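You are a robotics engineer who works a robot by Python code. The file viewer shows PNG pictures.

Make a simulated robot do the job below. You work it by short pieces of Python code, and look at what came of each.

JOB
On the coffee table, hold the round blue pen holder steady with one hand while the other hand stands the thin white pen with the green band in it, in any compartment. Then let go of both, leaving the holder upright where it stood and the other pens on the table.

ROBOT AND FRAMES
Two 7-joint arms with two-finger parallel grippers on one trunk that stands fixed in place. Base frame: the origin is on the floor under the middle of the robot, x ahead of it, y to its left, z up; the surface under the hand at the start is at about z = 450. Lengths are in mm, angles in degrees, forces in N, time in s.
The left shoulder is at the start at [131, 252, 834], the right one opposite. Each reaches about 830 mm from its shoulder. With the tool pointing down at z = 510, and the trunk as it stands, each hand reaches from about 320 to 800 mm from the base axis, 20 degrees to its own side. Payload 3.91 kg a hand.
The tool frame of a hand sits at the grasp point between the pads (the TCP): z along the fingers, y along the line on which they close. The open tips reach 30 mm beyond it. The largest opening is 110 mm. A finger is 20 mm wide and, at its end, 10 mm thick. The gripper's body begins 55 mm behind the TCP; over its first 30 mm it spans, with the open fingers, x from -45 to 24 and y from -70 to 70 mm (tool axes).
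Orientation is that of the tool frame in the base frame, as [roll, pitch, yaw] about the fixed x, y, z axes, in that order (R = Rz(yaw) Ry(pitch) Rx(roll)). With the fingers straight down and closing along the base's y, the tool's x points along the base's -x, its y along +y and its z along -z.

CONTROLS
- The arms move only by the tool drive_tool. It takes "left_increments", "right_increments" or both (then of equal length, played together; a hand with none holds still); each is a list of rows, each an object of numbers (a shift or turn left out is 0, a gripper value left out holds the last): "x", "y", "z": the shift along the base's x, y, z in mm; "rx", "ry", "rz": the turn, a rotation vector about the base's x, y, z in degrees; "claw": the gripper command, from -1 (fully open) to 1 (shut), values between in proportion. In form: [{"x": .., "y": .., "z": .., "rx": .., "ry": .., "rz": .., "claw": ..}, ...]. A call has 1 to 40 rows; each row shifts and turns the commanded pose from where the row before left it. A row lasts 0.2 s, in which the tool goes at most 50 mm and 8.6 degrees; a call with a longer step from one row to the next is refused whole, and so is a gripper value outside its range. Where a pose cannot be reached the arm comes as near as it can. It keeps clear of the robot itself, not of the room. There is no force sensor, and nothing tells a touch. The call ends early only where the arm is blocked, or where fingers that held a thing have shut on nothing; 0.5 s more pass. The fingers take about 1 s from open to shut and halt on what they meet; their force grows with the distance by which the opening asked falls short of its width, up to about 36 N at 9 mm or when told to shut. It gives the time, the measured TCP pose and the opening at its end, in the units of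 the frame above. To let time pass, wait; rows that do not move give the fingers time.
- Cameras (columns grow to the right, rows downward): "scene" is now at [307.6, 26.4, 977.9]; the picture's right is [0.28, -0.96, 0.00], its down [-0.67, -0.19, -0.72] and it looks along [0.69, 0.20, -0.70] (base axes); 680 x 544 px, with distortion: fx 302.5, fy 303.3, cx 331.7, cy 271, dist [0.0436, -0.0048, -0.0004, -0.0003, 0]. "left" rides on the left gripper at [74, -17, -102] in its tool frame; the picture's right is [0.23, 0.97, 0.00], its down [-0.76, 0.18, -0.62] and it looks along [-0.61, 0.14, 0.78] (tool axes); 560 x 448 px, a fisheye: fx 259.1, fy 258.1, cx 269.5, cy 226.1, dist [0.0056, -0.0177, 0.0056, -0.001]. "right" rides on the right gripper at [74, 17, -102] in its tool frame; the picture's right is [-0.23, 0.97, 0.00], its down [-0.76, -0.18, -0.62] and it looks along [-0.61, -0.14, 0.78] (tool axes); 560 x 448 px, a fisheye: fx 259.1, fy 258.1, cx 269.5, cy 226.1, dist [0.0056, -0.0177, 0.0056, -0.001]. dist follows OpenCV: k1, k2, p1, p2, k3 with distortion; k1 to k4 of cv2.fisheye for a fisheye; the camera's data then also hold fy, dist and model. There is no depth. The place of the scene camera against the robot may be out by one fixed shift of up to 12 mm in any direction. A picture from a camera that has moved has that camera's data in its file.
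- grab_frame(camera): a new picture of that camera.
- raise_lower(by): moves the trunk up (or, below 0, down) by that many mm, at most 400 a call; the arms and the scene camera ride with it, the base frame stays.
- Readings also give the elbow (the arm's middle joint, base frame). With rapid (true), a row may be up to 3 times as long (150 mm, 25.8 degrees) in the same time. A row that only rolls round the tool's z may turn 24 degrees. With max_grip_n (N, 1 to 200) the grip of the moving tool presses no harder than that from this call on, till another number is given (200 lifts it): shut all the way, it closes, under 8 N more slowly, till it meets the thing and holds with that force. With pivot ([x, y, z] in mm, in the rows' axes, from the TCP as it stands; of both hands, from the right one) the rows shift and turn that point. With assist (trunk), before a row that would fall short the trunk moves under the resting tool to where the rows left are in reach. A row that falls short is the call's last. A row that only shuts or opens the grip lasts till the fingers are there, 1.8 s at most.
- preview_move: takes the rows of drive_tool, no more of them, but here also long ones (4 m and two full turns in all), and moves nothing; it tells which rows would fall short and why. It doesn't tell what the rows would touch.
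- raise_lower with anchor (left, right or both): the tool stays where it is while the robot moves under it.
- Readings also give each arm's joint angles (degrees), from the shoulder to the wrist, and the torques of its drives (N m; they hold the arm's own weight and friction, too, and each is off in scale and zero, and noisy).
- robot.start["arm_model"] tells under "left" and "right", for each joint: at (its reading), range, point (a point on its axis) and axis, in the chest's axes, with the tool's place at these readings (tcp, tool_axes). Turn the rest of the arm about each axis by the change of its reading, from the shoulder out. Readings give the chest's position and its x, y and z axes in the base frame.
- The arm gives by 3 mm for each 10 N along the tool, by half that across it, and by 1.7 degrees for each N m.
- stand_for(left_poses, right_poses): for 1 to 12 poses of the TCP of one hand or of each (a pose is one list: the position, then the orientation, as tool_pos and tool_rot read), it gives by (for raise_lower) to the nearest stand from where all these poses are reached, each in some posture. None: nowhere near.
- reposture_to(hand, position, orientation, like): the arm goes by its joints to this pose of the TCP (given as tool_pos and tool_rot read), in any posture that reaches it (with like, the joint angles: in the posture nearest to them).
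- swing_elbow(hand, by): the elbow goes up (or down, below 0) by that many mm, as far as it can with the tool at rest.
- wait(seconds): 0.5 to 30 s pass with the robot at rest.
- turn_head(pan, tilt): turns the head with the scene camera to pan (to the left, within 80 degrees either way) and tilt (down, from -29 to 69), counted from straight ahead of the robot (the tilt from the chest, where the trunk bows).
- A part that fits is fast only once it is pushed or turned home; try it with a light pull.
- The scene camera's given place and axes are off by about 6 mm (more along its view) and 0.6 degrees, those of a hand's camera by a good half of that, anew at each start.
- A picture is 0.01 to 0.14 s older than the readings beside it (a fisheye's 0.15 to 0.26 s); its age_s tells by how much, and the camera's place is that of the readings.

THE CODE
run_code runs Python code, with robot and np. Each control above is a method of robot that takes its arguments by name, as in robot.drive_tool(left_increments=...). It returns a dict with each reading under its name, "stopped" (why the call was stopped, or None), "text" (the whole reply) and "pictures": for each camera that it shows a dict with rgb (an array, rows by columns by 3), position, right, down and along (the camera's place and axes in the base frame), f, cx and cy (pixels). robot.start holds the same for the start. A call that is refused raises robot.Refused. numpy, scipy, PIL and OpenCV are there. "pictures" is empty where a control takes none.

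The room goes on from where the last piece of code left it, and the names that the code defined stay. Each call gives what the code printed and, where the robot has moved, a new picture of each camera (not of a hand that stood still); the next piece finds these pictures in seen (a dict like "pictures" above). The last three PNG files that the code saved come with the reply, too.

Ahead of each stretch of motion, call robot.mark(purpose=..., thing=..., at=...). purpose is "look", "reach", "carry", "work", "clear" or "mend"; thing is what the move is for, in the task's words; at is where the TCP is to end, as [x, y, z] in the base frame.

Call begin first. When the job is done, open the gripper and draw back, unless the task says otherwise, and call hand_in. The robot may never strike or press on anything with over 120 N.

Request:
begin()

```text
The code runs in /workdir/runs/start0.
clock: 0.0
left_tool_pos: [417.1, 411.6, 807.6]
left_tool_rot: [180.0, -0.1, -180.0]
left_finger_gap: 110.0
left_joint angles: [31.1, 100.5, 39.0, 121.4, 112.6, -105.4, 39.3]
left_joint torques: [7.83, 12.76, 5.32, -3.15, -0.05, 0.12, 0.06]
left_elbow: [172.5, 575.9, 903.8]
right_tool_pos: [589.1, -42.4, 773.8]
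right_tool_rot: [180.0, 0.0, 180.0]
right_finger_gap: 110.2
right_joint angles: [140.8, 14.9, -75.9, 82.9, -85.9, 106.2, -110.6]
right_joint torques: [17.3, 1.78, 6.84, 0.34, -0.15, 0.1, 0.17]
right_elbow: [456.1, -308.6, 877.5]
trunk travel left (down, up): [-104.0, 410.0]
chest position: [116.2, 0.6, 847.9]
chest axes: [[0.711, -0.0001, -0.7032], [0.0002, 1.0, 0.0], [0.7032, -0.0001, 0.711]]
head pan, tilt: [16.2, 44.0]
at 0 s; pictures: scene, right, left
```

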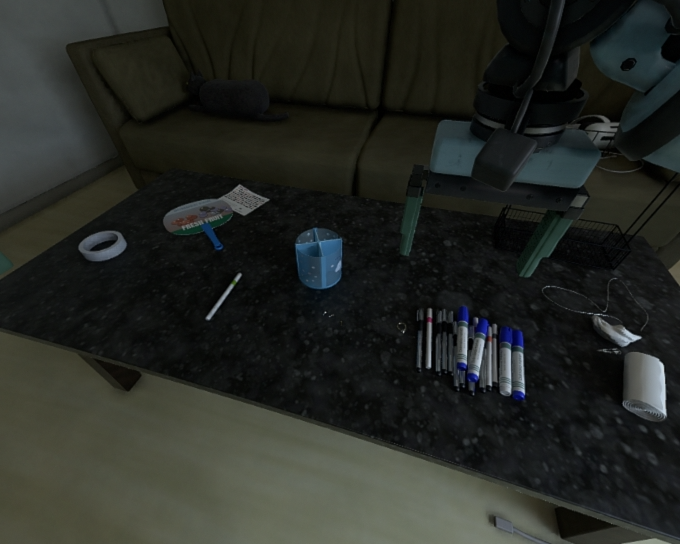

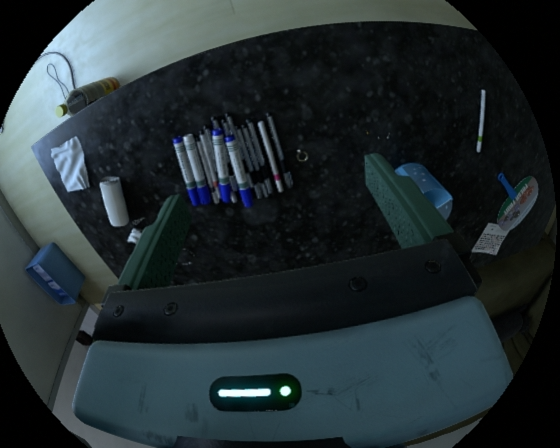

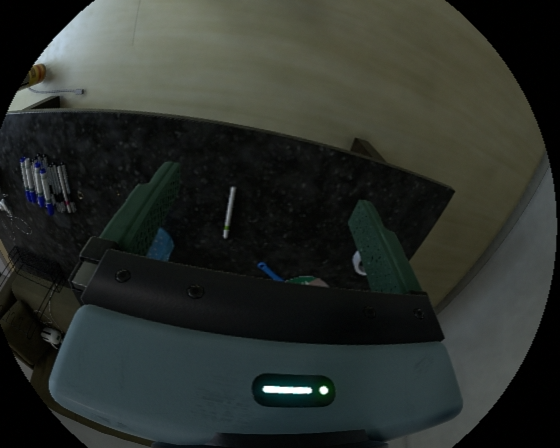

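```python
import cv2
from PIL import Image
S=robot.start
print(S.keys())
P=S['pictures']
for k,v in P.items():
    print(k,{a:b for a,b in v.items() if a!='rgb'})
print(S['arm_model'])
def crop(p,x0,y0,x1,y1,s,name,gamma=0.7):
    im=p['rgb'][y0:y1,x0:x1]
    im=cv2.resize(im,None,fx=s,fy=s,interpolation=cv2.INTER_CUBIC)
    im=(255*(im/255.)**gamma).astype(np.uint8)
    Image.fromarray(im).save(name)
crop(P['scene'],270,210,370,310,9,'a.png')
crop(P['scene'],175,250,275,340,9,'b.png')
crop(P['scene'],0,150,680,544,2,'c.png')
```

```text
dict_keys(['stopped', 'text', 'clock', 'left_tool_pos', 'left_tool_rot', 'left_finger_gap', 'left_joint angles', 'left_joint torques', 'left_elbow', 'right_tool_pos', 'right_tool_rot', 'right_finger_gap', 'right_joint angles', 'right_joint torques', 'right_elbow', 'trunk travel left (down, up)', 'chest position', 'chest axes', 'head pan, tilt', 'pictures', 'arm_model'])
scene {'position': array([307.6,  26.4, 977.9]), 'right': array([ 0.2786, -0.9604,  0.    ]), 'down': array([-0.6677, -0.1936, -0.7188]), 'along': array([ 0.6904,  0.2002, -0.6952]), 'f': 302.5, 'cx': 331.7, 'cy': 271.0, 'fy': 303.3, 'dist': array([ 0.0436, -0.0048, -0.0004, -0.0003,  0.    ]), 'model': 'radial', 'age_s': 0.017}
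right {'position': array([514.8, -27.4, 876.5]), 'right': array([0.2301, 0.9731, 0.0014]), 'down': array([ 0.7609, -0.1808,  0.6232]), 'along': array([ 0.6068, -0.1423, -0.7821]), 'f': 259.1, 'cx': 269.5, 'cy': 226.1, 'fy': 258.1, 'dist': array([ 0.0056, -0.0177,  0.0056, -0.001 ]), 'model': 'fisheye', 'age_s': 0.216}
left {'position': array([342.3, 394.2, 911.1]), 'right': array([-2.282e-01,  9.737e-01, -9.000e-04]), 'down': array([0.7609, 0.1789, 0.6237]), 'along': array([ 0.6074,  0.1417, -0.7817]), 'f': 259.1, 'cx': 269.5, 'cy': 226.1, 'fy': 258.1, 'dist': array([ 0.0056, -0.0177,  0.0056, -0.001 ]), 'model': 'fisheye', 'age_s': 0.21}
{'left': {'at': [31.1, 100.51, 39.03, 121.43, 112.56, -105.39, 39.34], 'range': [[-66.0, 170.0], [-23.0, 147.0], [-147.0, 147.0], [2.0, 144.0], [-164.0, 164.0], [-115.0, 115.0], [-172.0, 172.0]], 'point': [[20.0, 182.0, 0.0], [20.0, 252.0, 0.0], [10.6, 350.2, 15.6], [-1.0, 575.8, 79.9], [35.8, 539.1, 168.6], [107.6, 411.5, 317.6], [146.3, 411.5, 278.5]], 'axis': [[0.0, -1.0, 0.0], [0.8563, 0.0, 0.5165], [0.0942, -0.9832, -0.1562], [0.9337, 0.1417, -0.3288], [-0.3439, 0.6108, -0.7132], [-0.4503, -0.7738, -0.4455], [-0.7032, -0.0002, 0.711]], 'slides': [False, False, False, False, False, False, False], 'tcp': [241.3, 411.5, 182.5], 'tool_axes': [[-0.711, -0.0006, -0.7032], [-0.0005, 1.0, -0.0003], [0.7032, 0.0002, -0.711]]}, 'right': {'at': [140.76, 14.88, -75.93, 82.88, -85.89, 106.18, -110.57], 'range': [[-66.0, 170.0], [-23.0, 147.0], [-147.0, 147.0], [2.0, 144.0], [-164.0, 164.0], [-115.0, 115.0], [-172.0, 172.0]], 'point': [[20.0, -182.0, 0.0], [20.0, -252.0, 0.0], [81.0, -277.6, 74.7], [222.5, -309.3, 259.5], [245.3, -232.2, 323.4], [254.8, -44.5, 414.7], [293.4, -44.5, 375.5]], 'axis': [[0.0, -1.0, 0.0], [0.7745, 0.0, -0.6326], [0.6114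, -0.2568, 0.7485], [-0.7907, -0.2349, 0.5653], [0.0453, 0.8984, 0.4367], [-0.6656, 0.3532, -0.6575], [0.7028, 0.0001, -0.7114]], 'slides': [False, False, False, False, False, False, False], 'tcp': [388.3, -44.5, 279.5], 'tool_axes': [[-0.7114, 0.002, -0.7028], [0.0014, 1.0, 0.0015], [0.7028, 0.0001, -0.7114]]}}
at 0 s; pictures: a.png, b.png, c.png
```

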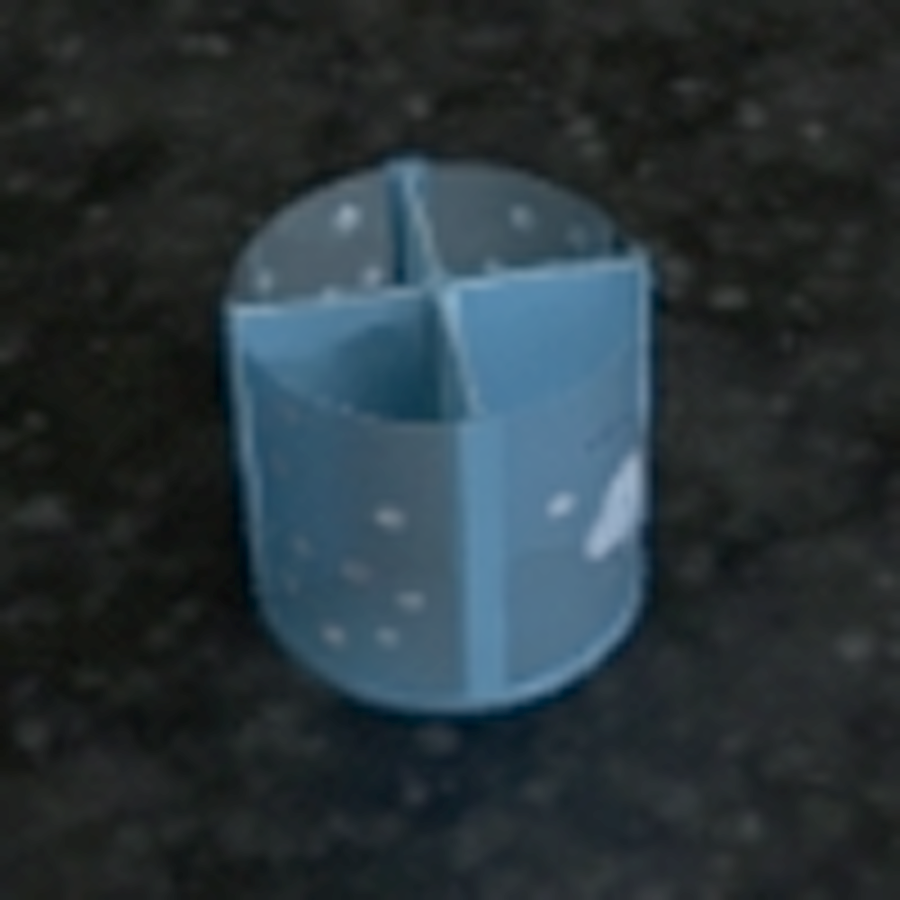

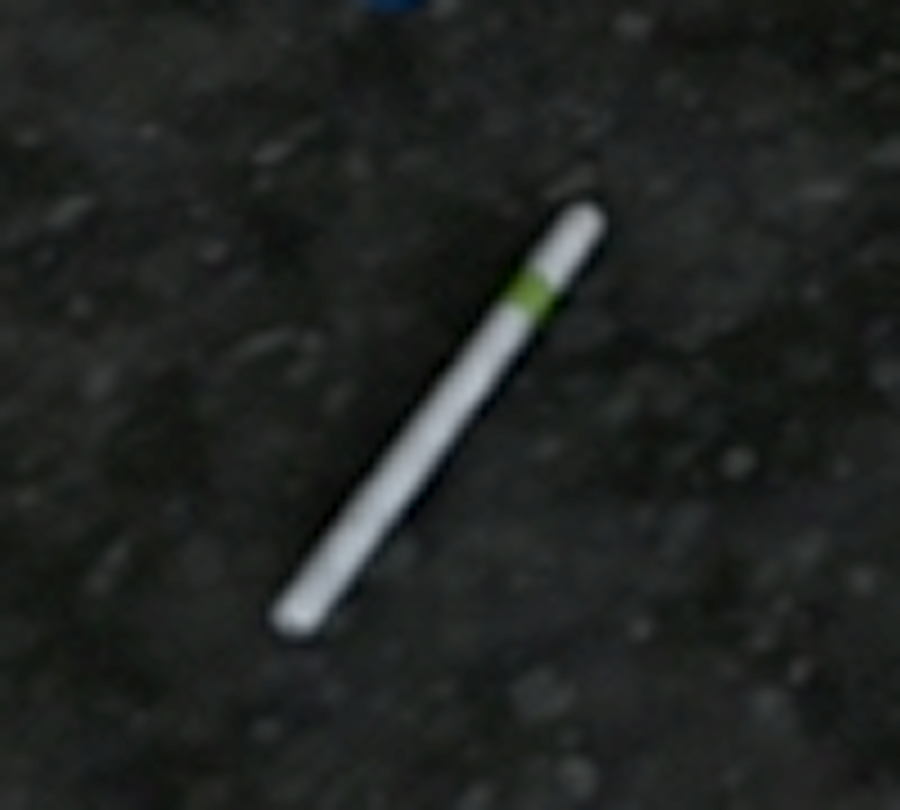

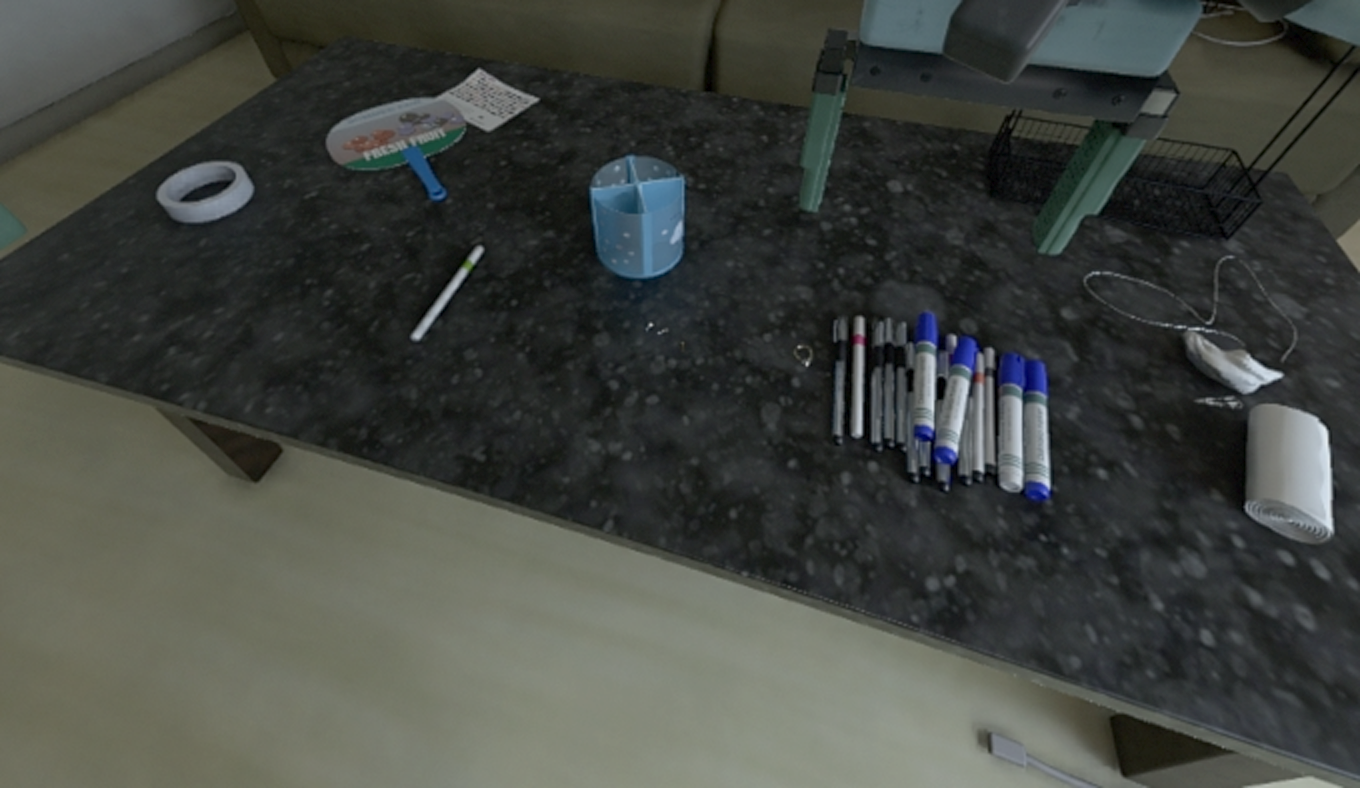

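```python
from scipy.spatial.transform import Rotation as Rot, Slerp
def ray(p,u,v):
    K=np.array([[p['f'],0,p['cx']],[0,p['fy'],p['cy']],[0,0,1.]])
    pt=np.array([[[u,v]]],float)
    if p['model']=='fisheye':
        n=cv2.fisheye.undistortPoints(pt,K,np.array(p['dist'],float))[0,0]
    else:
        n=cv2.undistortPoints(pt,K,np.array(p['dist'],float))[0,0]
    d=n[0]*np.array(p['right'])+n[1]*np.array(p['down'])+np.array(p['along'])
    return np.array(p['position'],float),d/np.linalg.norm(d)
def onz(p,u,v,z):
    o,d=ray(p,u,v); return o+d*(z-o[2])/d[2]
def proj(p,X):
    X=np.atleast_2d(X).astype(float)-np.array(p['position'])
    c=X@np.array([p['right'],p['down'],p['along']]).T
    K=np.array([[p['f'],0,p['cx']],[0,p['fy'],p['cy']],[0,0,1.]])
    if p['model']=='fisheye':
        r=np.hypot(c[:,0],c[:,1]); th=np.arctan2(r,c[:,2]); k=p['dist']
        td=th*(1+k[0]*th**2+k[1]*th**4+k[2]*th**6+k[3]*th**8)
        return np.c_[p['f']*td*c[:,0]/r+p['cx'],p['fy']*td*c[:,1]/r+p['cy']]
    return cv2.projectPoints(c.reshape(-1,1,3),np.zeros(3),np.zeros(3),K,np.array(p['dist'],float))[0][:,0]
def tri(rays):
    A=np.zeros((3,3));b=np.zeros(3)
    for o,d in rays:
        M=np.eye(3)-np.outer(d,d);A+=M;b+=M@o
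    X=np.linalg.solve(A,b)
    return X,[np.linalg.norm(np.cross(X-o,d)) for o,d in rays]
np.set_printoptions(precision=1,suppress=True)
crop(P['left'],190,170,270,250,10,'a.png')
crop(P['right'],440,80,520,160,10,'b.png')
crop(P['right'],370,140,470,240,9,'c.png')
```

```text
at 0 s; pictures: a.png, b.png, c.png
```

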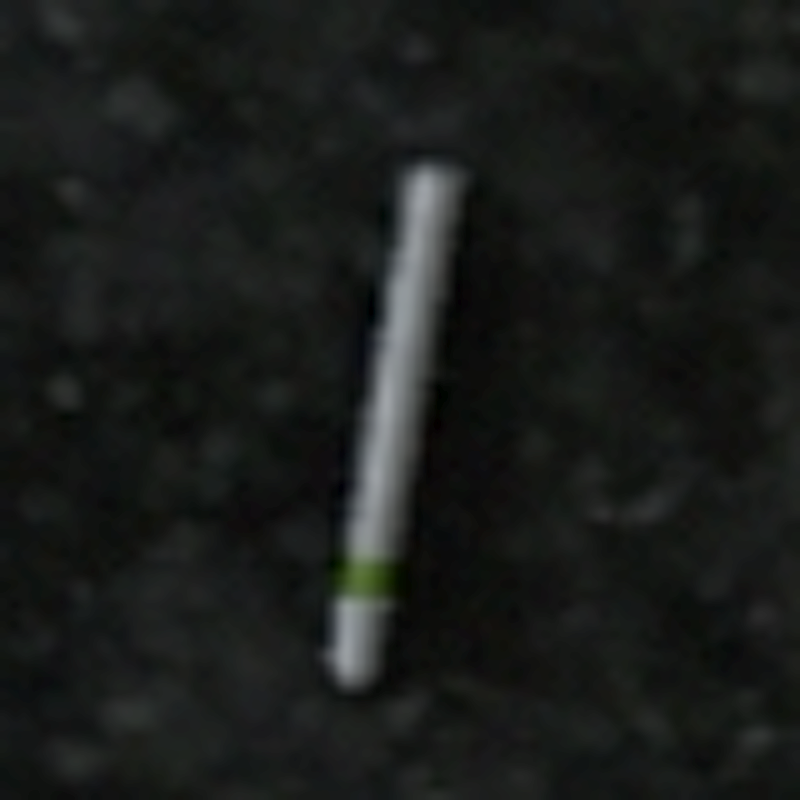

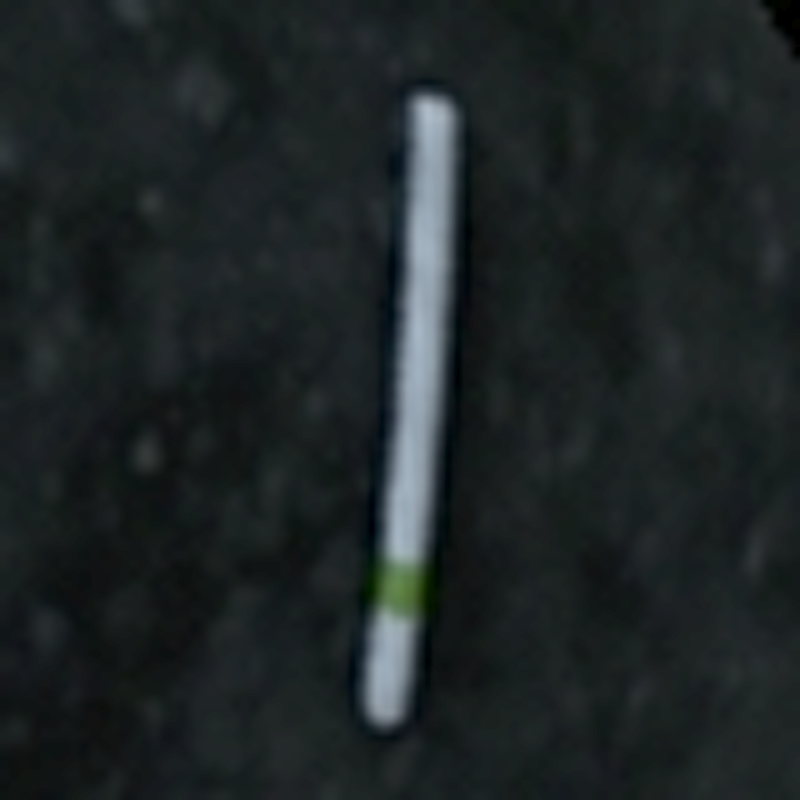

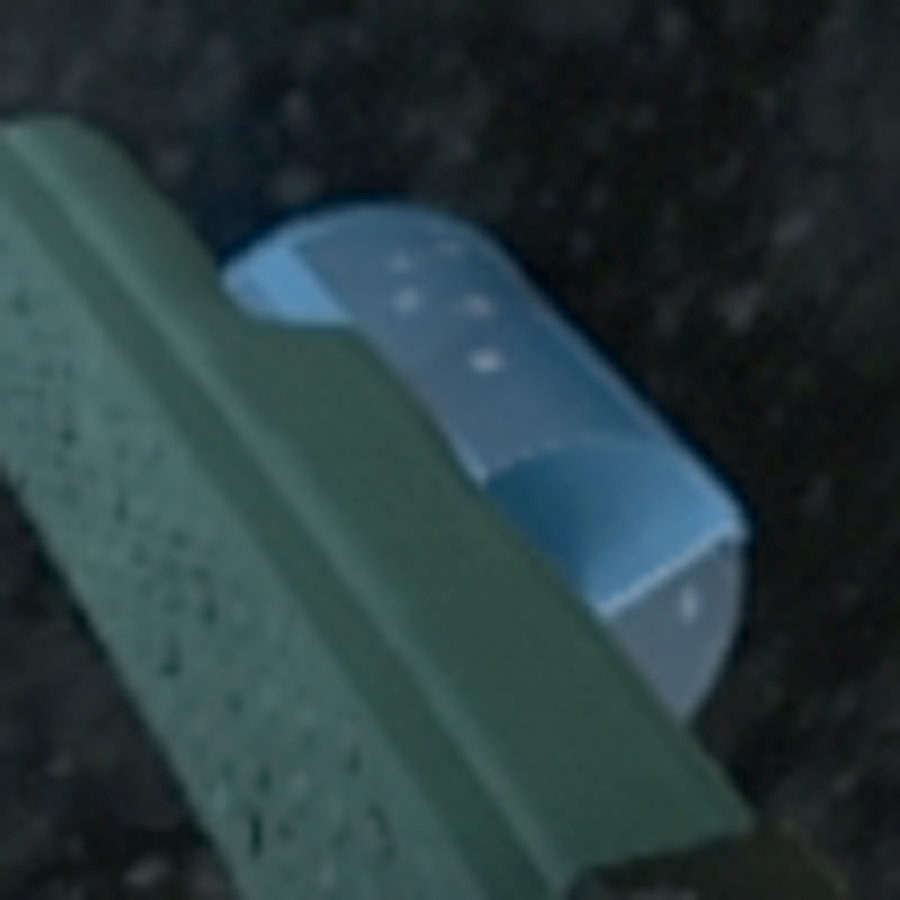

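```python
def px(x0,y0,s,u,v): return x0+(u+.5)/s-.5,y0+(v+.5)/s-.5
pts={'near':[px(175,250,9,292,622),px(190,170,10,434,167),px(440,80,10,434,94)],
'band':[px(175,250,9,531,296),px(190,170,10,367,578),px(440,80,10,400,588)],
'far':[px(175,250,9,590,207),px(190,170,10,352,688),px(440,80,10,384,726)]}
for k,v in pts.items():
    rs=[ray(P[c],*q) for c,q in zip(['scene','left','right'],v)]
    print(k,tri(rs),tri(rs[1:]))
    for c,q in zip(['scene','left','right'],v): print('   ',c,onz(P[c],*q,455))
# holder
print(tri([ray(P['scene'],*px(270,210,9,234,312)),ray(P['right'],*px(370,140,9,738,527))]))
print(tri([ray(P['scene'],*px(270,210,9,389,517)),ray(P['right'],*px(370,140,9,485,361))]))
print(tri([ray(P['scene'],*px(270,210,9,468,697)),ray(P['right'],*px(370,140,9,293,247))]))
for q in [(455,714),(255,590),(645,580)]:
    print(onz(P['scene'],*px(270,210,9,*q),450))
for z in (530,540,550,560):
  print(z,[onz(P['scene'],*px(270,210,9,*q),z) for q in [(230,312),(648,260),(440,287),(405,160),(480,418)]])
```

```text
near (array([607. , 381. , 460.7]), [np.float64(5.035258310348183), np.float64(1.796370784091573), np.float64(6.275423381541467)]) (array([607.5, 379.8, 456.7]), [np.float64(3.617903617002167), np.float64(3.6179036170023404)])
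    scene [613.6 390.8 455. ]
    left [612.5 380.9 455. ]
    right [604.5 378.7 455. ]
band (array([716.4, 381.7, 459.8]), [np.float64(4.8158587395109524), np.float64(1.8828117956998187), np.float64(6.237547624588693)]) (array([717.1, 380.7, 456.2]), [np.float64(3.7636838243454127), np.float64(3.7636838243455486)])
    scene [724.2 390.6 455. ]
    left [722.9 381.6 455. ]
    right [713.8 378.6 455. ]
far (array([749.4, 382.3, 460.5]), [np.float64(5.1613947261408315), np.float64(2.061238492933035), np.float64(6.780981937042689)]) (array([750.2, 381.3, 456.7]), [np.float64(4.1410933906905765), np.float64(4.141093390690589)])
    scene [758.7 392.1 455. ]
    left [757.2 382.3 455. ]
    right [746.7 379.3 455. ]
(array([785.6, 246.6, 550.5]), [np.float64(4.91565614641746), np.float64(4.915656146417432)])
(array([756.2, 197. , 521.1]), [np.float64(5.160250768312124), np.float64(5.160250768312183)])
(array([755.4, 178.3, 465.3]), [np.float64(4.02330704473802), np.float64(4.0233070447379164)])
[765.9 187.8 450. ]
[794.5 254.7 450. ]
[828.2 152.7 450. ]
530 [array([814.9, 262.7, 530. ]), array([866.4, 163.9, 530. ]), array([840.1, 213.5, 530. ]), array([890.8, 240.1, 530. ]), array([793.3, 187.8, 530. ])]
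540 [array([803.6, 257.4, 540. ]), array([853.9, 160.8, 540. ]), array([828.2, 209.3, 540. ]), array([877.8, 235.3, 540. ]), array([782.4, 184.2, 540. ])]
550 [array([792.3, 252.1, 550. ]), array([841.4, 157.7, 550. ]), array([816.3, 205.1, 550. ]), array([864.8, 230.6, 550. ]), array([771.6, 180.6, 550. ])]
560 [array([780.9, 246.9, 560. ]), array([828.9, 154.7, 560. ]), array([804.4, 200.9, 560. ]), array([851.7, 225.8, 560. ]), array([760.7, 177. , 560. ])]
at 0 s; pictures: none, as the robot has not moved
```

```python
fr=[robot.grab_frame(camera='scene')['pictures']['scene'] for i in range(8)]
sc0=dict(fr[0]); sc0['rgb']=np.mean([f['rgb'] for f in fr],0).astype(np.uint8)
def Rtool(az,pitch,camup):
    az,pitch=np.radians([az,pitch])
    z=np.array([np.cos(az)*np.cos(pitch),np.sin(az)*np.cos(pitch),-np.sin(pitch)])
    y=np.array([-np.sin(az),np.cos(az),0])*(-1 if camup else 1)
    return np.c_[np.cross(y,z),y,z]
def rpy(R): return Rot.from_matrix(R).as_euler('xyz',degrees=True)
H=np.array([805,198,515.])
for pitch in (15,25,35,45):
  for cu in (0,1):
    R=Rtool(30,pitch,cu); p=H-18*R[:,2]
    r=robot.stand_for(right_poses=[list(p)+list(rpy(R))])
    print(pitch,cu,p,r['text'])
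def overlay(p,x0,y0,x1,y1,s,name,curves,gamma=0.7):
    im=cv2.resize(p['rgb'][y0:y1,x0:x1],None,fx=s,fy=s,interpolation=cv2.INTER_CUBIC)
    im=(255*(im/255.)**gamma).astype(np.uint8).copy()
    for c in curves:
        q=(proj(p,c)-[x0,y0]+.5)*s-.5
        for a in q: cv2.circle(im,(int(round(a[0])),int(round(a[1]))),1,(255,60,0),-1)
    Image.fromarray(im).save(name)
def circ(c,r,z,n=90):
    t=np.linspace(0,2*np.pi,n); return np.c_[c[0]+r*np.cos(t),c[1]+r*np.sin(t),np.full(n,z)]
from scipy.optimize import least_squares
top=[(232,280),(260,228),(320,182),(440,160),(520,175),(590,212),(625,245),(290,388),(350,413),(420,423),(540,403),(600,373)]
bot=[(270,635),(320,680),(390,707),(455,713),(530,700),(590,665),(630,625)]
for zt in (450,457):
    def res(v):
        o=[]
        for q in top: o.append(np.linalg.norm(onz(sc0,*px(270,210,9,*q),v[3])[:2]-v[:2])-v[2])
        for q in bot: o.append(np.linalg.norm(onz(sc0,*px(270,210,9,*q),zt)[:2]-v[:2])-v[2]-1)
        return o
    s=least_squares(res,[810,200,52,550]);print(s.x,s.fun)
overlay(sc0,270,210,370,310,9,'a.png',[circ(s.x,s.x[2],s.x[3]),circ(s.x,s.x[2]+1,zt)])
for n,q in dict(edge1=(0,328),edge2=(680,538),ear=(328,314),ring=(402,327),p1=(419,309),p2=(419,371),p3=(520,400),p4=(520,330),fan=(219,248)).items(): print(n,onz(sc0,*q,457))
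```

```text
15 0 [789.9 189.3 519.7] by: None
15 1 [789.9 189.3 519.7] by: None
25 0 [790.9 189.8 522.6] by: None
25 1 [790.9 189.8 522.6] by: None
35 0 [792.2 190.6 525.3] by: None
35 1 [792.2 190.6 525.3] by: None
45 0 [794.  191.6 527.7] by: None
45 1 [794.  191.6 527.7] by: None
[815.8 206.2  51.9 550.4] [-0.6 -0.3  1.9  1.4 -0.8 -2.2 -1.1 -0.2 -0.1  0.   0.   1.1  0.  -0.7
 -0.6 -0.1  0.6  0.   1.5]
[809.1 203.8  51.2 556.1] [-0.6 -0.3  1.9  1.4 -0.8 -2.1 -1.  -0.2 -0.1  0.   0.   1.1  0.  -0.7
 -0.6 -0.1  0.6  0.   1.4]
edge1 [482.7 767.6 457. ]
edge2 [ 484.7 -377.5  457. ]
ear [694.8 147.  457. ]
ring [705.5 -10.  457. ]
p1 [763.6 -40.  457. ]
p2 [616.5 -51.  457. ]
p3 [ 612.5 -217.5  457. ]
p4 [ 766.1 -239.4  457. ]
fan [825.6 489.8 457. ]
at 0 s; pictures: scene, a.png
```

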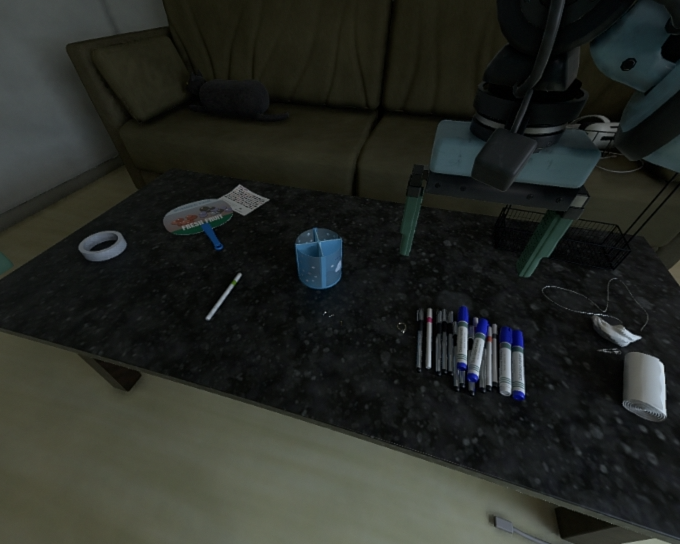

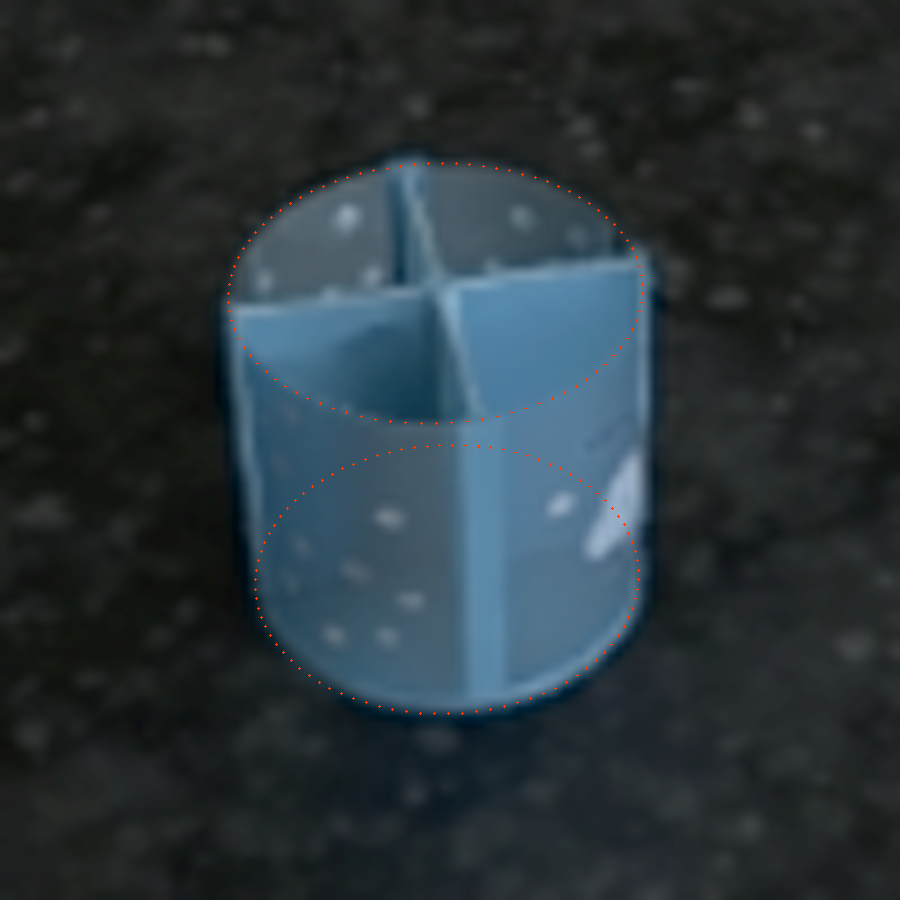

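```python
import time
AM=S['arm_model']
def fk(h,q):
    m=AM[h];R=np.eye(3);t=np.zeros(3);pts=[]
    for i in range(7):
        p=np.array(m['point'][i]);a=np.array(m['axis'][i]);a=a/np.linalg.norm(a)
        pts.append(R@p+t)
        Ri=Rot.from_rotvec(a*np.radians(q[i]-m['at'][i])).as_matrix()
        t=t+R@(p-Ri@p);R=R@Ri
    return R@np.array(m['tcp'])+t,R@np.array(m['tool_axes']).T,pts
for e in (2,5,10,15,20,30,40):
    q=list(AM['right']['at']);q[3]=e
    p,R,pts=fk('right',q);print(e,np.linalg.norm(pts[5]-pts[1]),np.linalg.norm(p-pts[5]))
t0=time.time()
u=np.array([np.cos(np.radians(33)),np.sin(np.radians(33)),0])
for pitch in (15,30,50):
  for back in (30,45,60,80,100,130):
    out=[]
    for cu in (0,1):
        R=Rtool(33,pitch,cu); p=np.array([805,198,535.])-back*u
        r=robot.stand_for(right_poses=[list(p)+list(rpy(R))]);out.append(r['text'])
    print(pitch,back,p,out)
print(time.time()-t0)
```

```text
2 640.8653970556289 190.00339470651573
5 641.9276198611806 190.00339470651576
10 642.7216562101466 190.00339470651568
15 642.294160017619 190.00339470651568
20 640.6459488973699 190.00339470651573
30 633.7023206031892 190.00339470651568
40 621.9438764984865 190.00339470651565
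15 30 [779.8 181.7 535. ] ['by: -100.0', 'by: -100.0']
15 45 [767.3 173.5 535. ] ['by: -100.0', 'by: -100.0']
15 60 [754.7 165.3 535. ] ['by: -100.0', 'by: -100.0']
15 80 [737.9 154.4 535. ] ['by: -100.0', 'by: -100.0']
15 100 [721.1 143.5 535. ] ['by: -100.0', 'by: -100.0']
15 130 [696.  127.2 535. ] ['by: -100.0', 'by: -100.0']
30 30 [779.8 181.7 535. ] ['by: -100.0', 'by: -100.0']
30 45 [767.3 173.5 535. ] ['by: -100.0', 'by: -100.0']
30 60 [754.7 165.3 535. ] ['by: -100.0', 'by: -100.0']
30 80 [737.9 154.4 535. ] ['by: -100.0', 'by: -100.0']
30 100 [721.1 143.5 535. ] ['by: -100.0', 'by: -100.0']
30 130 [696.  127.2 535. ] ['by: -100.0', 'by: -100.0']
50 30 [779.8 181.7 535. ] ['by: None', 'by: None']
50 45 [767.3 173.5 535. ] ['by: None', 'by: None']
50 60 [754.7 165.3 535. ] ['by: None', 'by: None']
50 80 [737.9 154.4 535. ] ['by: -100.0', 'by: -100.0']
50 100 [721.1 143.5 535. ] ['by: -100.0', 'by: -100.0']
50 130 [696.  127.2 535. ] ['by: -100.0', 'by: -100.0']
4.513558864593506
at 0 s; pictures: scene
```

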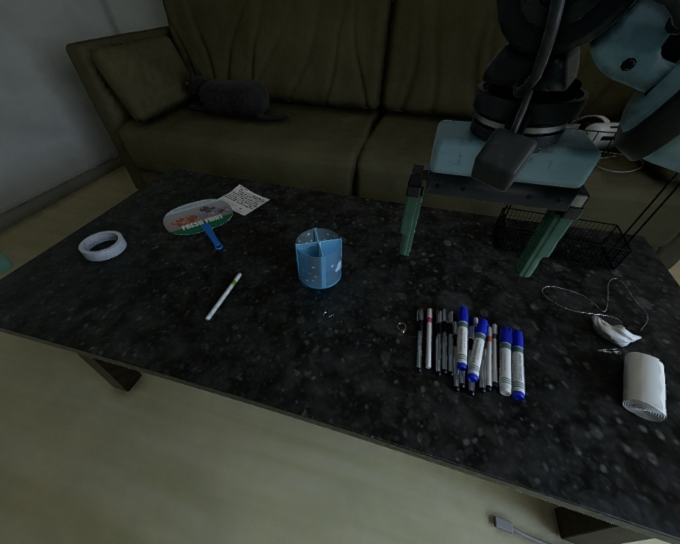

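```python
data=[]
for az,pitch,z in [(33,5,535),(33,15,535),(33,15,520),(33,22,535),(33,30,535),(33,40,540),(33,50,540),(33,70,540),(28,15,530),(20,15,530),(45,15,530)]:
    lo,hi=-20,200
    R=Rtool(az,pitch,1)
    for i in range(8):
        b=(lo+hi)/2; p=np.array([805,198,z])-b*u
        r=robot.stand_for(right_poses=[list(p)+list(rpy(R))])
        if r['by'] is None: lo=b
        else: hi=b
    w=p-190*R[:,2]; data.append(w)
    print(az,pitch,z,round(hi,1),p,np.linalg.norm(w-[131,-252,734]))
```

```text
33 5 535 23.0 [786.5 186.  535. ] 626.2189449021906
33 15 535 18.7 [789.3 187.8 535. ] 626.422161881182
33 15 520 23.0 [786.5 186.  520. ] 626.8614007398123
33 22 535 20.4 [787.9 186.9 535. ] 627.049488019337
33 30 535 27.3 [782.1 183.2 535. ] 627.3081092279289
33 40 540 41.0 [770.6 175.7 540. ] 627.9988395168524
33 50 540 61.6 [753.3 164.4 540. ] 628.5364157700009
33 70 540 118.4 [705.7 133.5 540. ] 627.2836707919053
28 15 530 21.2 [787.9 186.9 530. ] 627.1154215236946
20 15 530 29.8 [780.7 182.2 530. ] 624.2544095208084
45 15 530 23.8 [785. 185. 530.] 627.060171675046
at 0 s; pictures: scene
```

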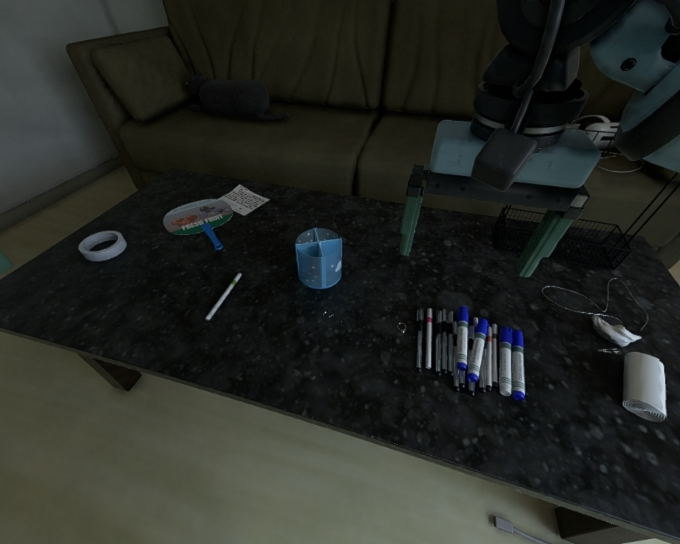

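```python
def pose(r,h): return np.array(r[h+'_tool_pos'],float),Rot.from_euler('xyz',r[h+'_tool_rot'],degrees=True).as_matrix()
def boxe(lo,hi,n=25):
    o=[]
    for ax in range(3):
        a,b=[i for i in range(3) if i!=ax]
        for va in (lo[a],hi[a]):
            for vb in (lo[b],hi[b]):
                q=np.zeros((n,3));q[:,ax]=np.linspace(lo[ax],hi[ax],n);q[:,a]=va;q[:,b]=vb;o.append(q)
    return np.vstack(o)
p,R=pose(S,'right')
cs=[boxe([-10,55,-55],[10,65,30]),boxe([-10,-65,-55],[10,-55,30]),boxe([-45,-70,-85],[24,70,-55]),boxe([73,16,-103],[75,18,-101],3)]
overlay(sc0,380,0,680,300,3,'a.png',[c@R.T+p for c in cs],0.55)
overlay(P['right'],0,0,560,448,2,'b.png',[c@R.T+p for c in cs[:3]],0.6)
p,R=pose(S,'left')
overlay(P['left'],0,0,560,448,2,'c.png',[c@R.T+p for c in cs[:3]],0.6)
```

```text
at 0 s; pictures: a.png, b.png, c.png
```

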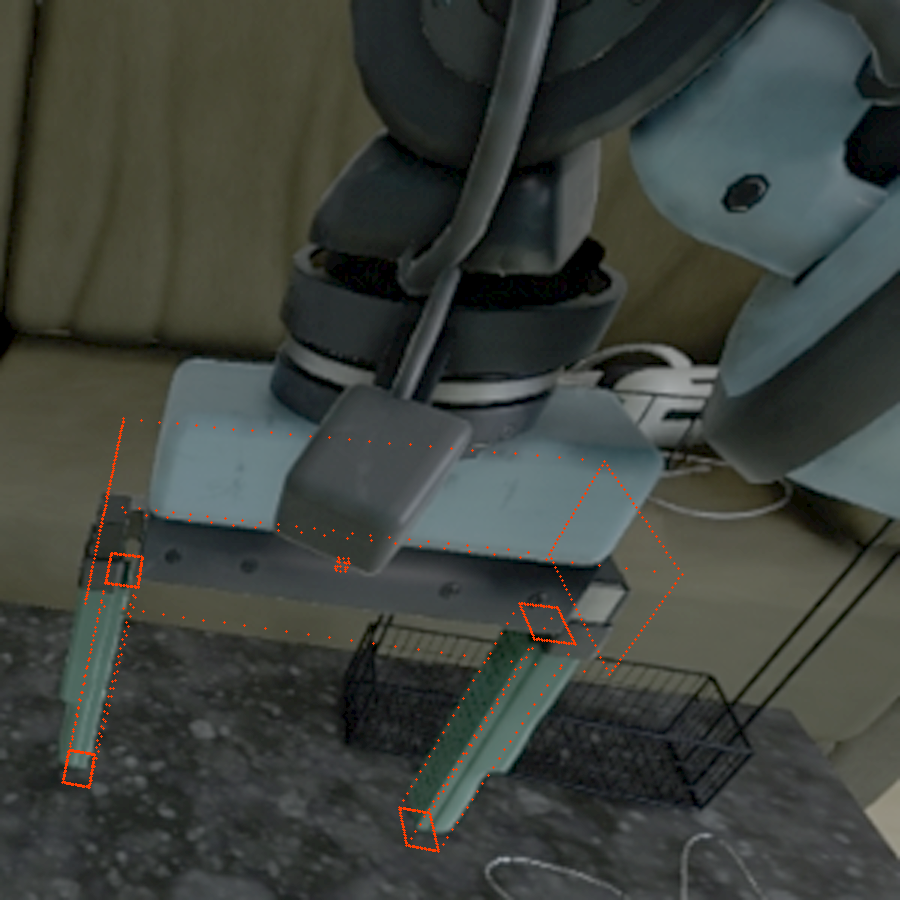

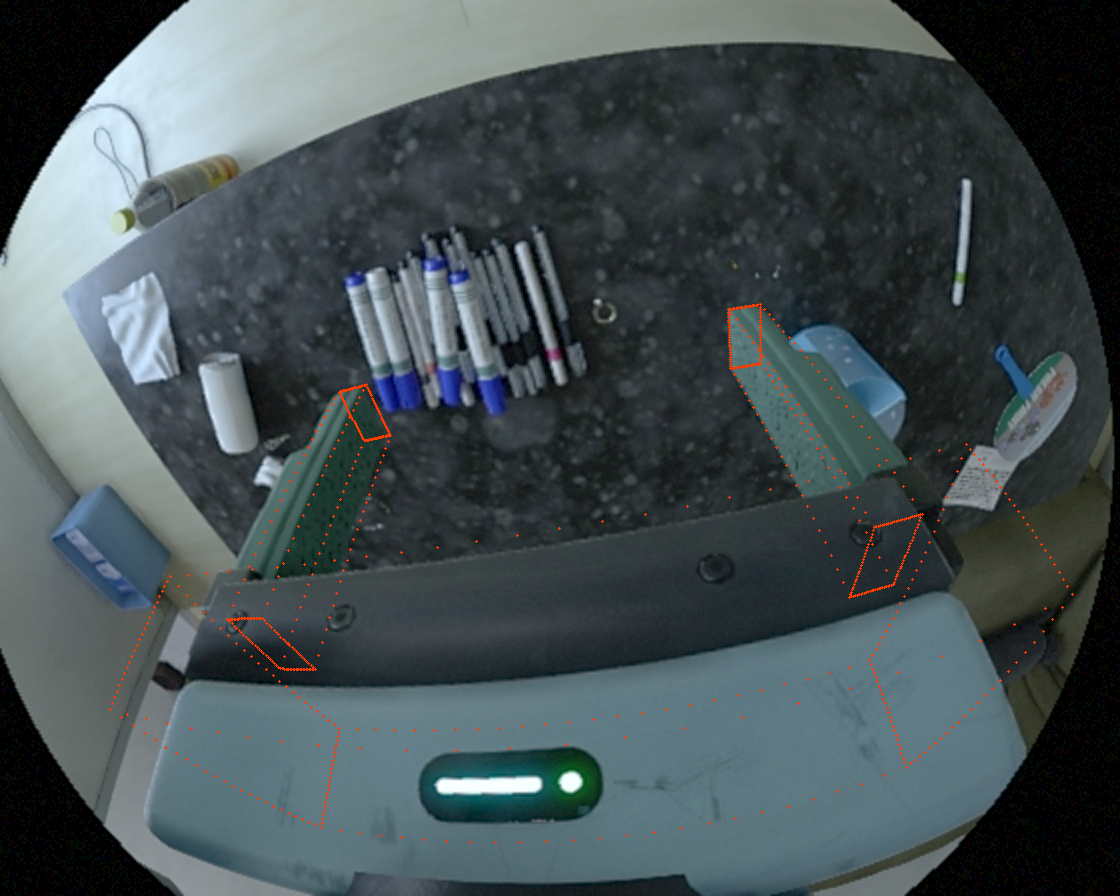

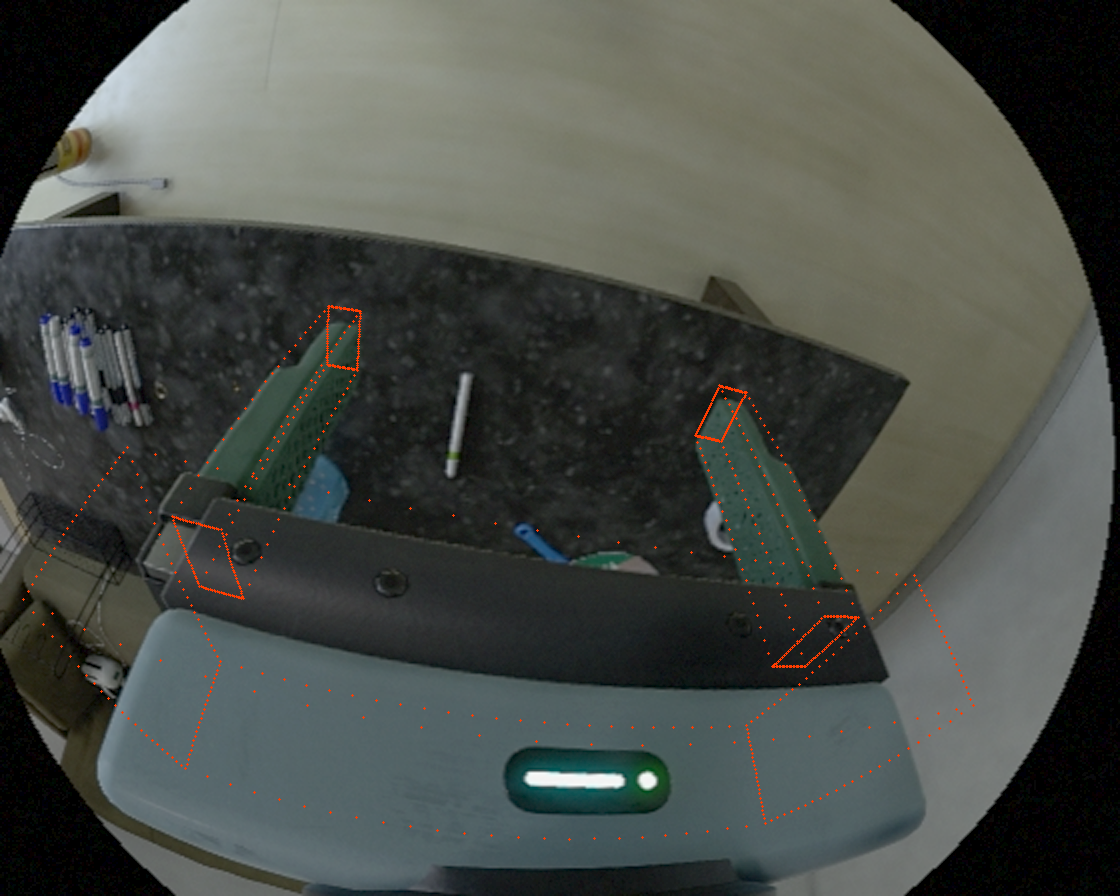

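```python
def avg(cam,n=6):
    fr=[robot.grab_frame(camera=cam)['pictures'][cam] for i in range(n)]
    o=dict(fr[-1]); o['rgb']=np.round(np.mean([f['rgb'] for f in fr],0)).astype(np.uint8); return o
V0={'scene':sc0,'left':avg('left'),'right':avg('right')}
robot.mark(purpose='reach',thing='round blue pen holder',at=[589,-42,670])
r1=robot.raise_lower(by=-104)
print(r1['text'])
V1={c:avg(c) for c in ('scene','left','right')}
```

```text
clock: 1.9
left_tool_pos: [416.1, 411.3, 704.5]
left_tool_rot: [180.0, -0.1, -180.0]
left_finger_gap: 110.0
left_joint angles: [51.5, 97.0, 22.9, 126.3, 112.3, -106.9, 40.9]
left_joint torques: [5.52, 12.75, 4.99, -3.07, -0.09, 0.12, 0.03]
left_elbow: [177.5, 581.8, 792.0]
right_tool_pos: [590.3, -44.7, 670.4]
right_tool_rot: [179.9, 0.2, 179.9]
right_finger_gap: 110.2
right_joint angles: [137.5, 15.4, -69.3, 90.0, -90.1, 110.5, -105.4]
right_joint torques: [16.15, 0.65, 7.18, 1.37, -0.15, 0.04, 0.13]
right_elbow: [483.2, -312.3, 752.0]
trunk travel left (down, up): [0.0, 514.0]
chest position: [142.5, 0.2, 755.5]
chest axes: [[0.6754, 0.0, -0.7375], [0.0, 1.0, 0.0], [0.7375, 0.0, 0.6754]]
head pan, tilt: [16.2, 44.0]
at 2 s; pictures: scene, right, left
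```

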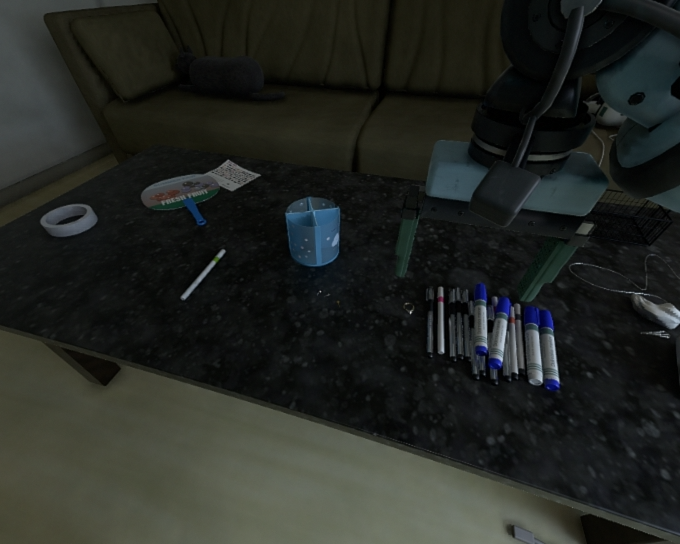

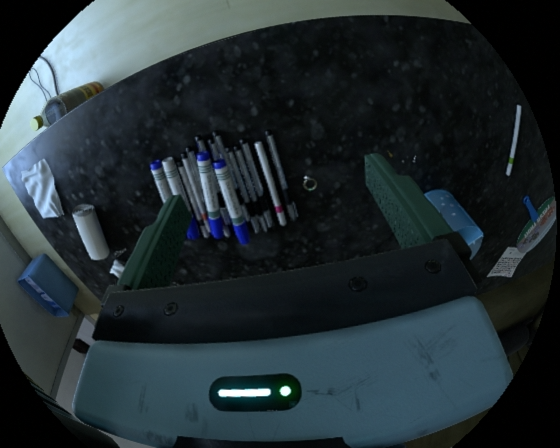

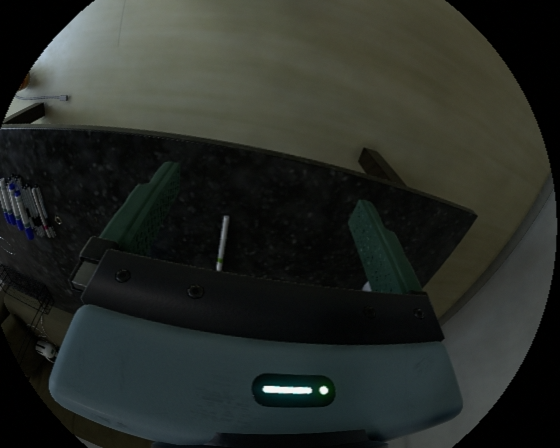

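```python
CAL={c:np.zeros(6) for c in ('scene','left','right')}
def corr(p,v):
    A=np.array([p['right'],p['down'],p['along']]).T
    U,_,Vt=np.linalg.svd(A);A=U@Vt
    B=A@Rot.from_rotvec(np.radians(v[3:])).as_matrix()
    o=dict(p);o['position']=np.array(p['position'])+A@v[:3];o['right'],o['down'],o['along']=B.T
    return o
def handmask(c):
    m=np.zeros((448,560),np.uint8);cv2.circle(m,(270,226),272,255,-1)
    if c=='right':
        poly=[(0,448),(60,400),(95,285),(115,275),(138,222),(168,190),(187,188),(198,215),(178,278),(395,243),(360,185),(360,150),(384,147),(415,172),(470,240),(490,290),(530,380),(560,448)]
    else:
        poly=[(0,448),(42,370),(66,270),(85,232),(130,180),(162,155),(185,158),(184,190),(152,253),(362,285),(344,220),(355,195),(373,195),(400,228),(432,290),(470,400),(560,448)]
    cv2.fillPoly(m,[np.array(poly)],0);return m
RES=1.0
gx,gy=np.meshgrid(np.arange(490,1000,RES),np.arange(-400,750,RES),indexing='ij')
def rect(p,mask,z):
    uv=proj(p,np.c_[gx.ravel(),gy.ravel(),np.full(gx.size,z)]).astype(np.float32).reshape(*gx.shape,2)
    g=np.sqrt(p['rgb'].astype(np.float32).mean(2))
    im=cv2.remap(g,uv[...,0],uv[...,1],cv2.INTER_CUBIC)
    m=cv2.remap(mask,uv[...,0],uv[...,1],cv2.INTER_NEAREST)
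    return im,m
def scmask(polys):
    m=np.full((544,680),255,np.uint8)
    for q in polys: cv2.fillPoly(m,[np.array(q)],0)
    return m
views=[('scene',V0['scene'],scmask([[(395,0),(395,260),(420,260),(430,205),(530,215),(510,282),(540,282),(600,210),(680,190),(680,0)]])),
('scene',V1['scene'],scmask([[(390,0),(390,282),(412,282),(425,230),(535,240),(515,305),(545,305),(600,240),(680,210),(680,0)]])),
('left',V0['left'],handmask('left')),('left',V1['left'],handmask('left')),('right',V0['right'],handmask('right')),('right',V1['right'],handmask('right'))]
def objmask(p,m):
    m=m.copy()
    for pts in [np.vstack([circ([805,198],62,450),circ([805,198],62,556)]),boxe([595,-250,450],[775,-30,480]),boxe([600,370,450],[762,392,462]),boxe([810,470,450],[1100,760,460])]:
        q=proj(p,pts)
        if np.abs(q).max()<3000: cv2.fillConvexPoly(m,cv2.convexHull(q.astype(np.int32)),0)
    return m
ZT=450.
def match(views,srch=22,hw=24,step=24,thr=0.62):
    rs=[]
    for c,p,m in views:
        pc=corr(p,CAL[c]);im,mm=rect(pc,objmask(pc,m),ZT)
        hp=cv2.GaussianBlur(im,(0,0),1.5)-cv2.GaussianBlur(im,(0,0),8)
        rs.append((pc,hp,cv2.erode(mm,np.ones((7,7),np.uint8))))
    M=[]
    for i in range(len(views)):
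        for j in range(i+1,len(views)):
            A=[];B=[]
            for a in range(hw+srch,gx.shape[0]-hw-srch,step):
                for b in range(hw+srch,gx.shape[1]-hw-srch,step):
                    sl=np.s_[a-hw:a+hw+1,b-hw:b+hw+1]
                    if rs[i][2][sl].min()==0 or rs[j][2][sl].min()==0: continue
                    cc=cv2.matchTemplate(rs[j][1][a-hw-srch:a+hw+srch+1,b-hw-srch:b+hw+srch+1],rs[i][1][sl],cv2.TM_CCOEFF_NORMED)
                    k,l=np.unravel_index(cc.argmax(),cc.shape)
                    if cc[k,l]<thr or min(k,l)==0 or max(k,l)==2*srch: continue
                    dk=(cc[k-1,l]-cc[k+1,l])/(2*(cc[k-1,l]-2*cc[k,l]+cc[k+1,l]));dl=(cc[k,l-1]-cc[k,l+1])/(2*(cc[k,l-1]-2*cc[k,l]+cc[k,l+1]))
                    A.append([gx[a,b],gy[a,b],ZT]);B.append([gx[a,b]+(k+dk-srch)*RES,gy[a,b]+(l+dl-srch)*RES,ZT])
            if len(A)>1: M.append((i,j,proj(rs[i][0],A),proj(rs[j][0],B)))
    return M
def camdirs(p,uv):
    K=np.array([[p['f'],0,p['cx']],[0,p['fy'],p['cy']],[0,0,1.]]);pt=np.array(uv,float).reshape(-1,1,2)
    n=(cv2.fisheye.undistortPoints if p['model']=='fisheye' else cv2.undistortPoints)(pt,K,np.array(p['dist'],float))[:,0]
    return np.c_[n,np.ones(len(n))]
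def ba(views,M,extra=None):
    global ZT
    cs=['scene','left','right']
    D=[(i,j,camdirs(views[i][1],a),camdirs(views[j][1],b)) for i,j,a,b in M]
    def f(v):
        cal={c:v[6*k:6*k+6] for k,c in enumerate(cs)}
        pc=[corr(p,cal[c]) for c,p,m in views];o=[]
        for i,j,a,b in D:
            X=[]
            for k,d in ((i,a),(j,b)):
                w=d@np.array([pc[k]['right'],pc[k]['down'],pc[k]['along']]);X.append(pc[k]['position']+w*((v[18]-pc[k]['position'][2])/w[:,2:]))
            o.append((X[0]-X[1])[:,:2].ravel()/(0.5*max(1,np.sqrt(len(a)/8))))
        if extra: o.append(extra(cal))
        o.append(v[:18]/np.array([6,6,8,.5,.5,.5]+[2,2,3,.35,.35,.35]*2));o.append([(v[18]-450)/5])
        return np.concatenate(o)
    s=least_squares(f,np.r_[CAL['scene'],CAL['left'],CAL['right'],ZT],loss='soft_l1')
    sd=np.sqrt(np.diag(np.linalg.inv(s.jac.T@s.jac)))
    for k,c in enumerate(cs): CAL[c]=s.x[6*k:6*k+6];print(c,np.round(CAL[c],2).tolist(),np.round(sd[6*k:6*k+6],2).tolist())
    ZT=s.x[18];print('ZT',ZT,sd[18],'rms',np.sqrt(np.mean(s.fun**2)))
for sr in (22,8):
    M=match(views,sr);print([(i,j,len(a)) for i,j,a,b in M]);ba(views,M)
for k,v in pts.items() if isinstance(pts,dict) else []: pass
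penpx={'near':[px(175,250,9,292,622),px(190,170,10,434,167),px(440,80,10,434,94)],
'band':[px(175,250,9,531,296),px(190,170,10,367,578),px(440,80,10,400,588)],
'far':[px(175,250,9,590,207),px(190,170,10,352,688),px(440,80,10,384,726)]}
for k,v in penpx.items(): print(k,tri([ray(corr(V0[c],CAL[c]),*q) for c,q in zip(['scene','left','right'],v)]))
crop(V1['scene'],270,185,360,275,10,'a.png')
```

```text
[(0, 1, 378), (0, 2, 215), (0, 3, 146), (0, 4, 254), (0, 5, 152), (1, 2, 198), (1, 3, 130), (1, 4, 207), (1, 5, 132), (2, 3, 159), (2, 4, 124), (2, 5, 72), (3, 4, 89), (3, 5, 50), (4, 5, 151)]
scene [7.23, 3.63, 8.75, -0.03, -0.14, -0.17] [1.87, 2.02, 2.82, 0.04, 0.11, 0.12]
left [1.19, -0.46, -3.07, 0.02, -0.1, -0.01] [1.77, 1.89, 2.88, 0.04, 0.1, 0.13]
right [-0.14, 5.67, 2.35, -0.17, 0.09, 0.03] [1.61, 2.17, 2.86, 0.04, 0.1, 0.13]
ZT 447.89384991265854 2.5041094276597504 rms 0.3358633341941727
[(0, 1, 386), (0, 2, 228), (0, 3, 143), (0, 4, 262), (0, 5, 161), (1, 2, 209), (1, 3, 128), (1, 4, 214), (1, 5, 135), (2, 3, 164), (2, 4, 123), (2, 5, 71), (3, 4, 85), (3, 5, 49), (4, 5, 163)]
scene [7.31, 3.29, 9.01, -0.06, -0.14, -0.18] [1.88, 2.0, 2.83, 0.04, 0.11, 0.12]
left [1.18, -0.39, -2.88, 0.02, -0.1, -0.01] [1.77, 1.87, 2.88, 0.03, 0.1, 0.13]
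right [-0.18, 5.67, 2.51, -0.19, 0.11, 0.03] [1.61, 2.15, 2.87, 0.04, 0.1, 0.13]
ZT 447.7874593977661 2.5026630771674094 rms 0.29247125943377245
near (array([612.3, 380.3, 454.3]), [np.float64(0.6854207892144211), np.float64(0.4432005355592846), np.float64(0.3485148726637849)])
band (array([722.6, 381. , 453.9]), [np.float64(0.6718857093204684), np.float64(0.48372696286422484), np.float64(0.29559459878836086)])
far (array([755.8, 381.6, 454.8]), [np.float64(0.5198798095513313), np.float64(0.8705437189921894), np.float64(0.3535962217198711)])
at 2 s; pictures: a.png
```

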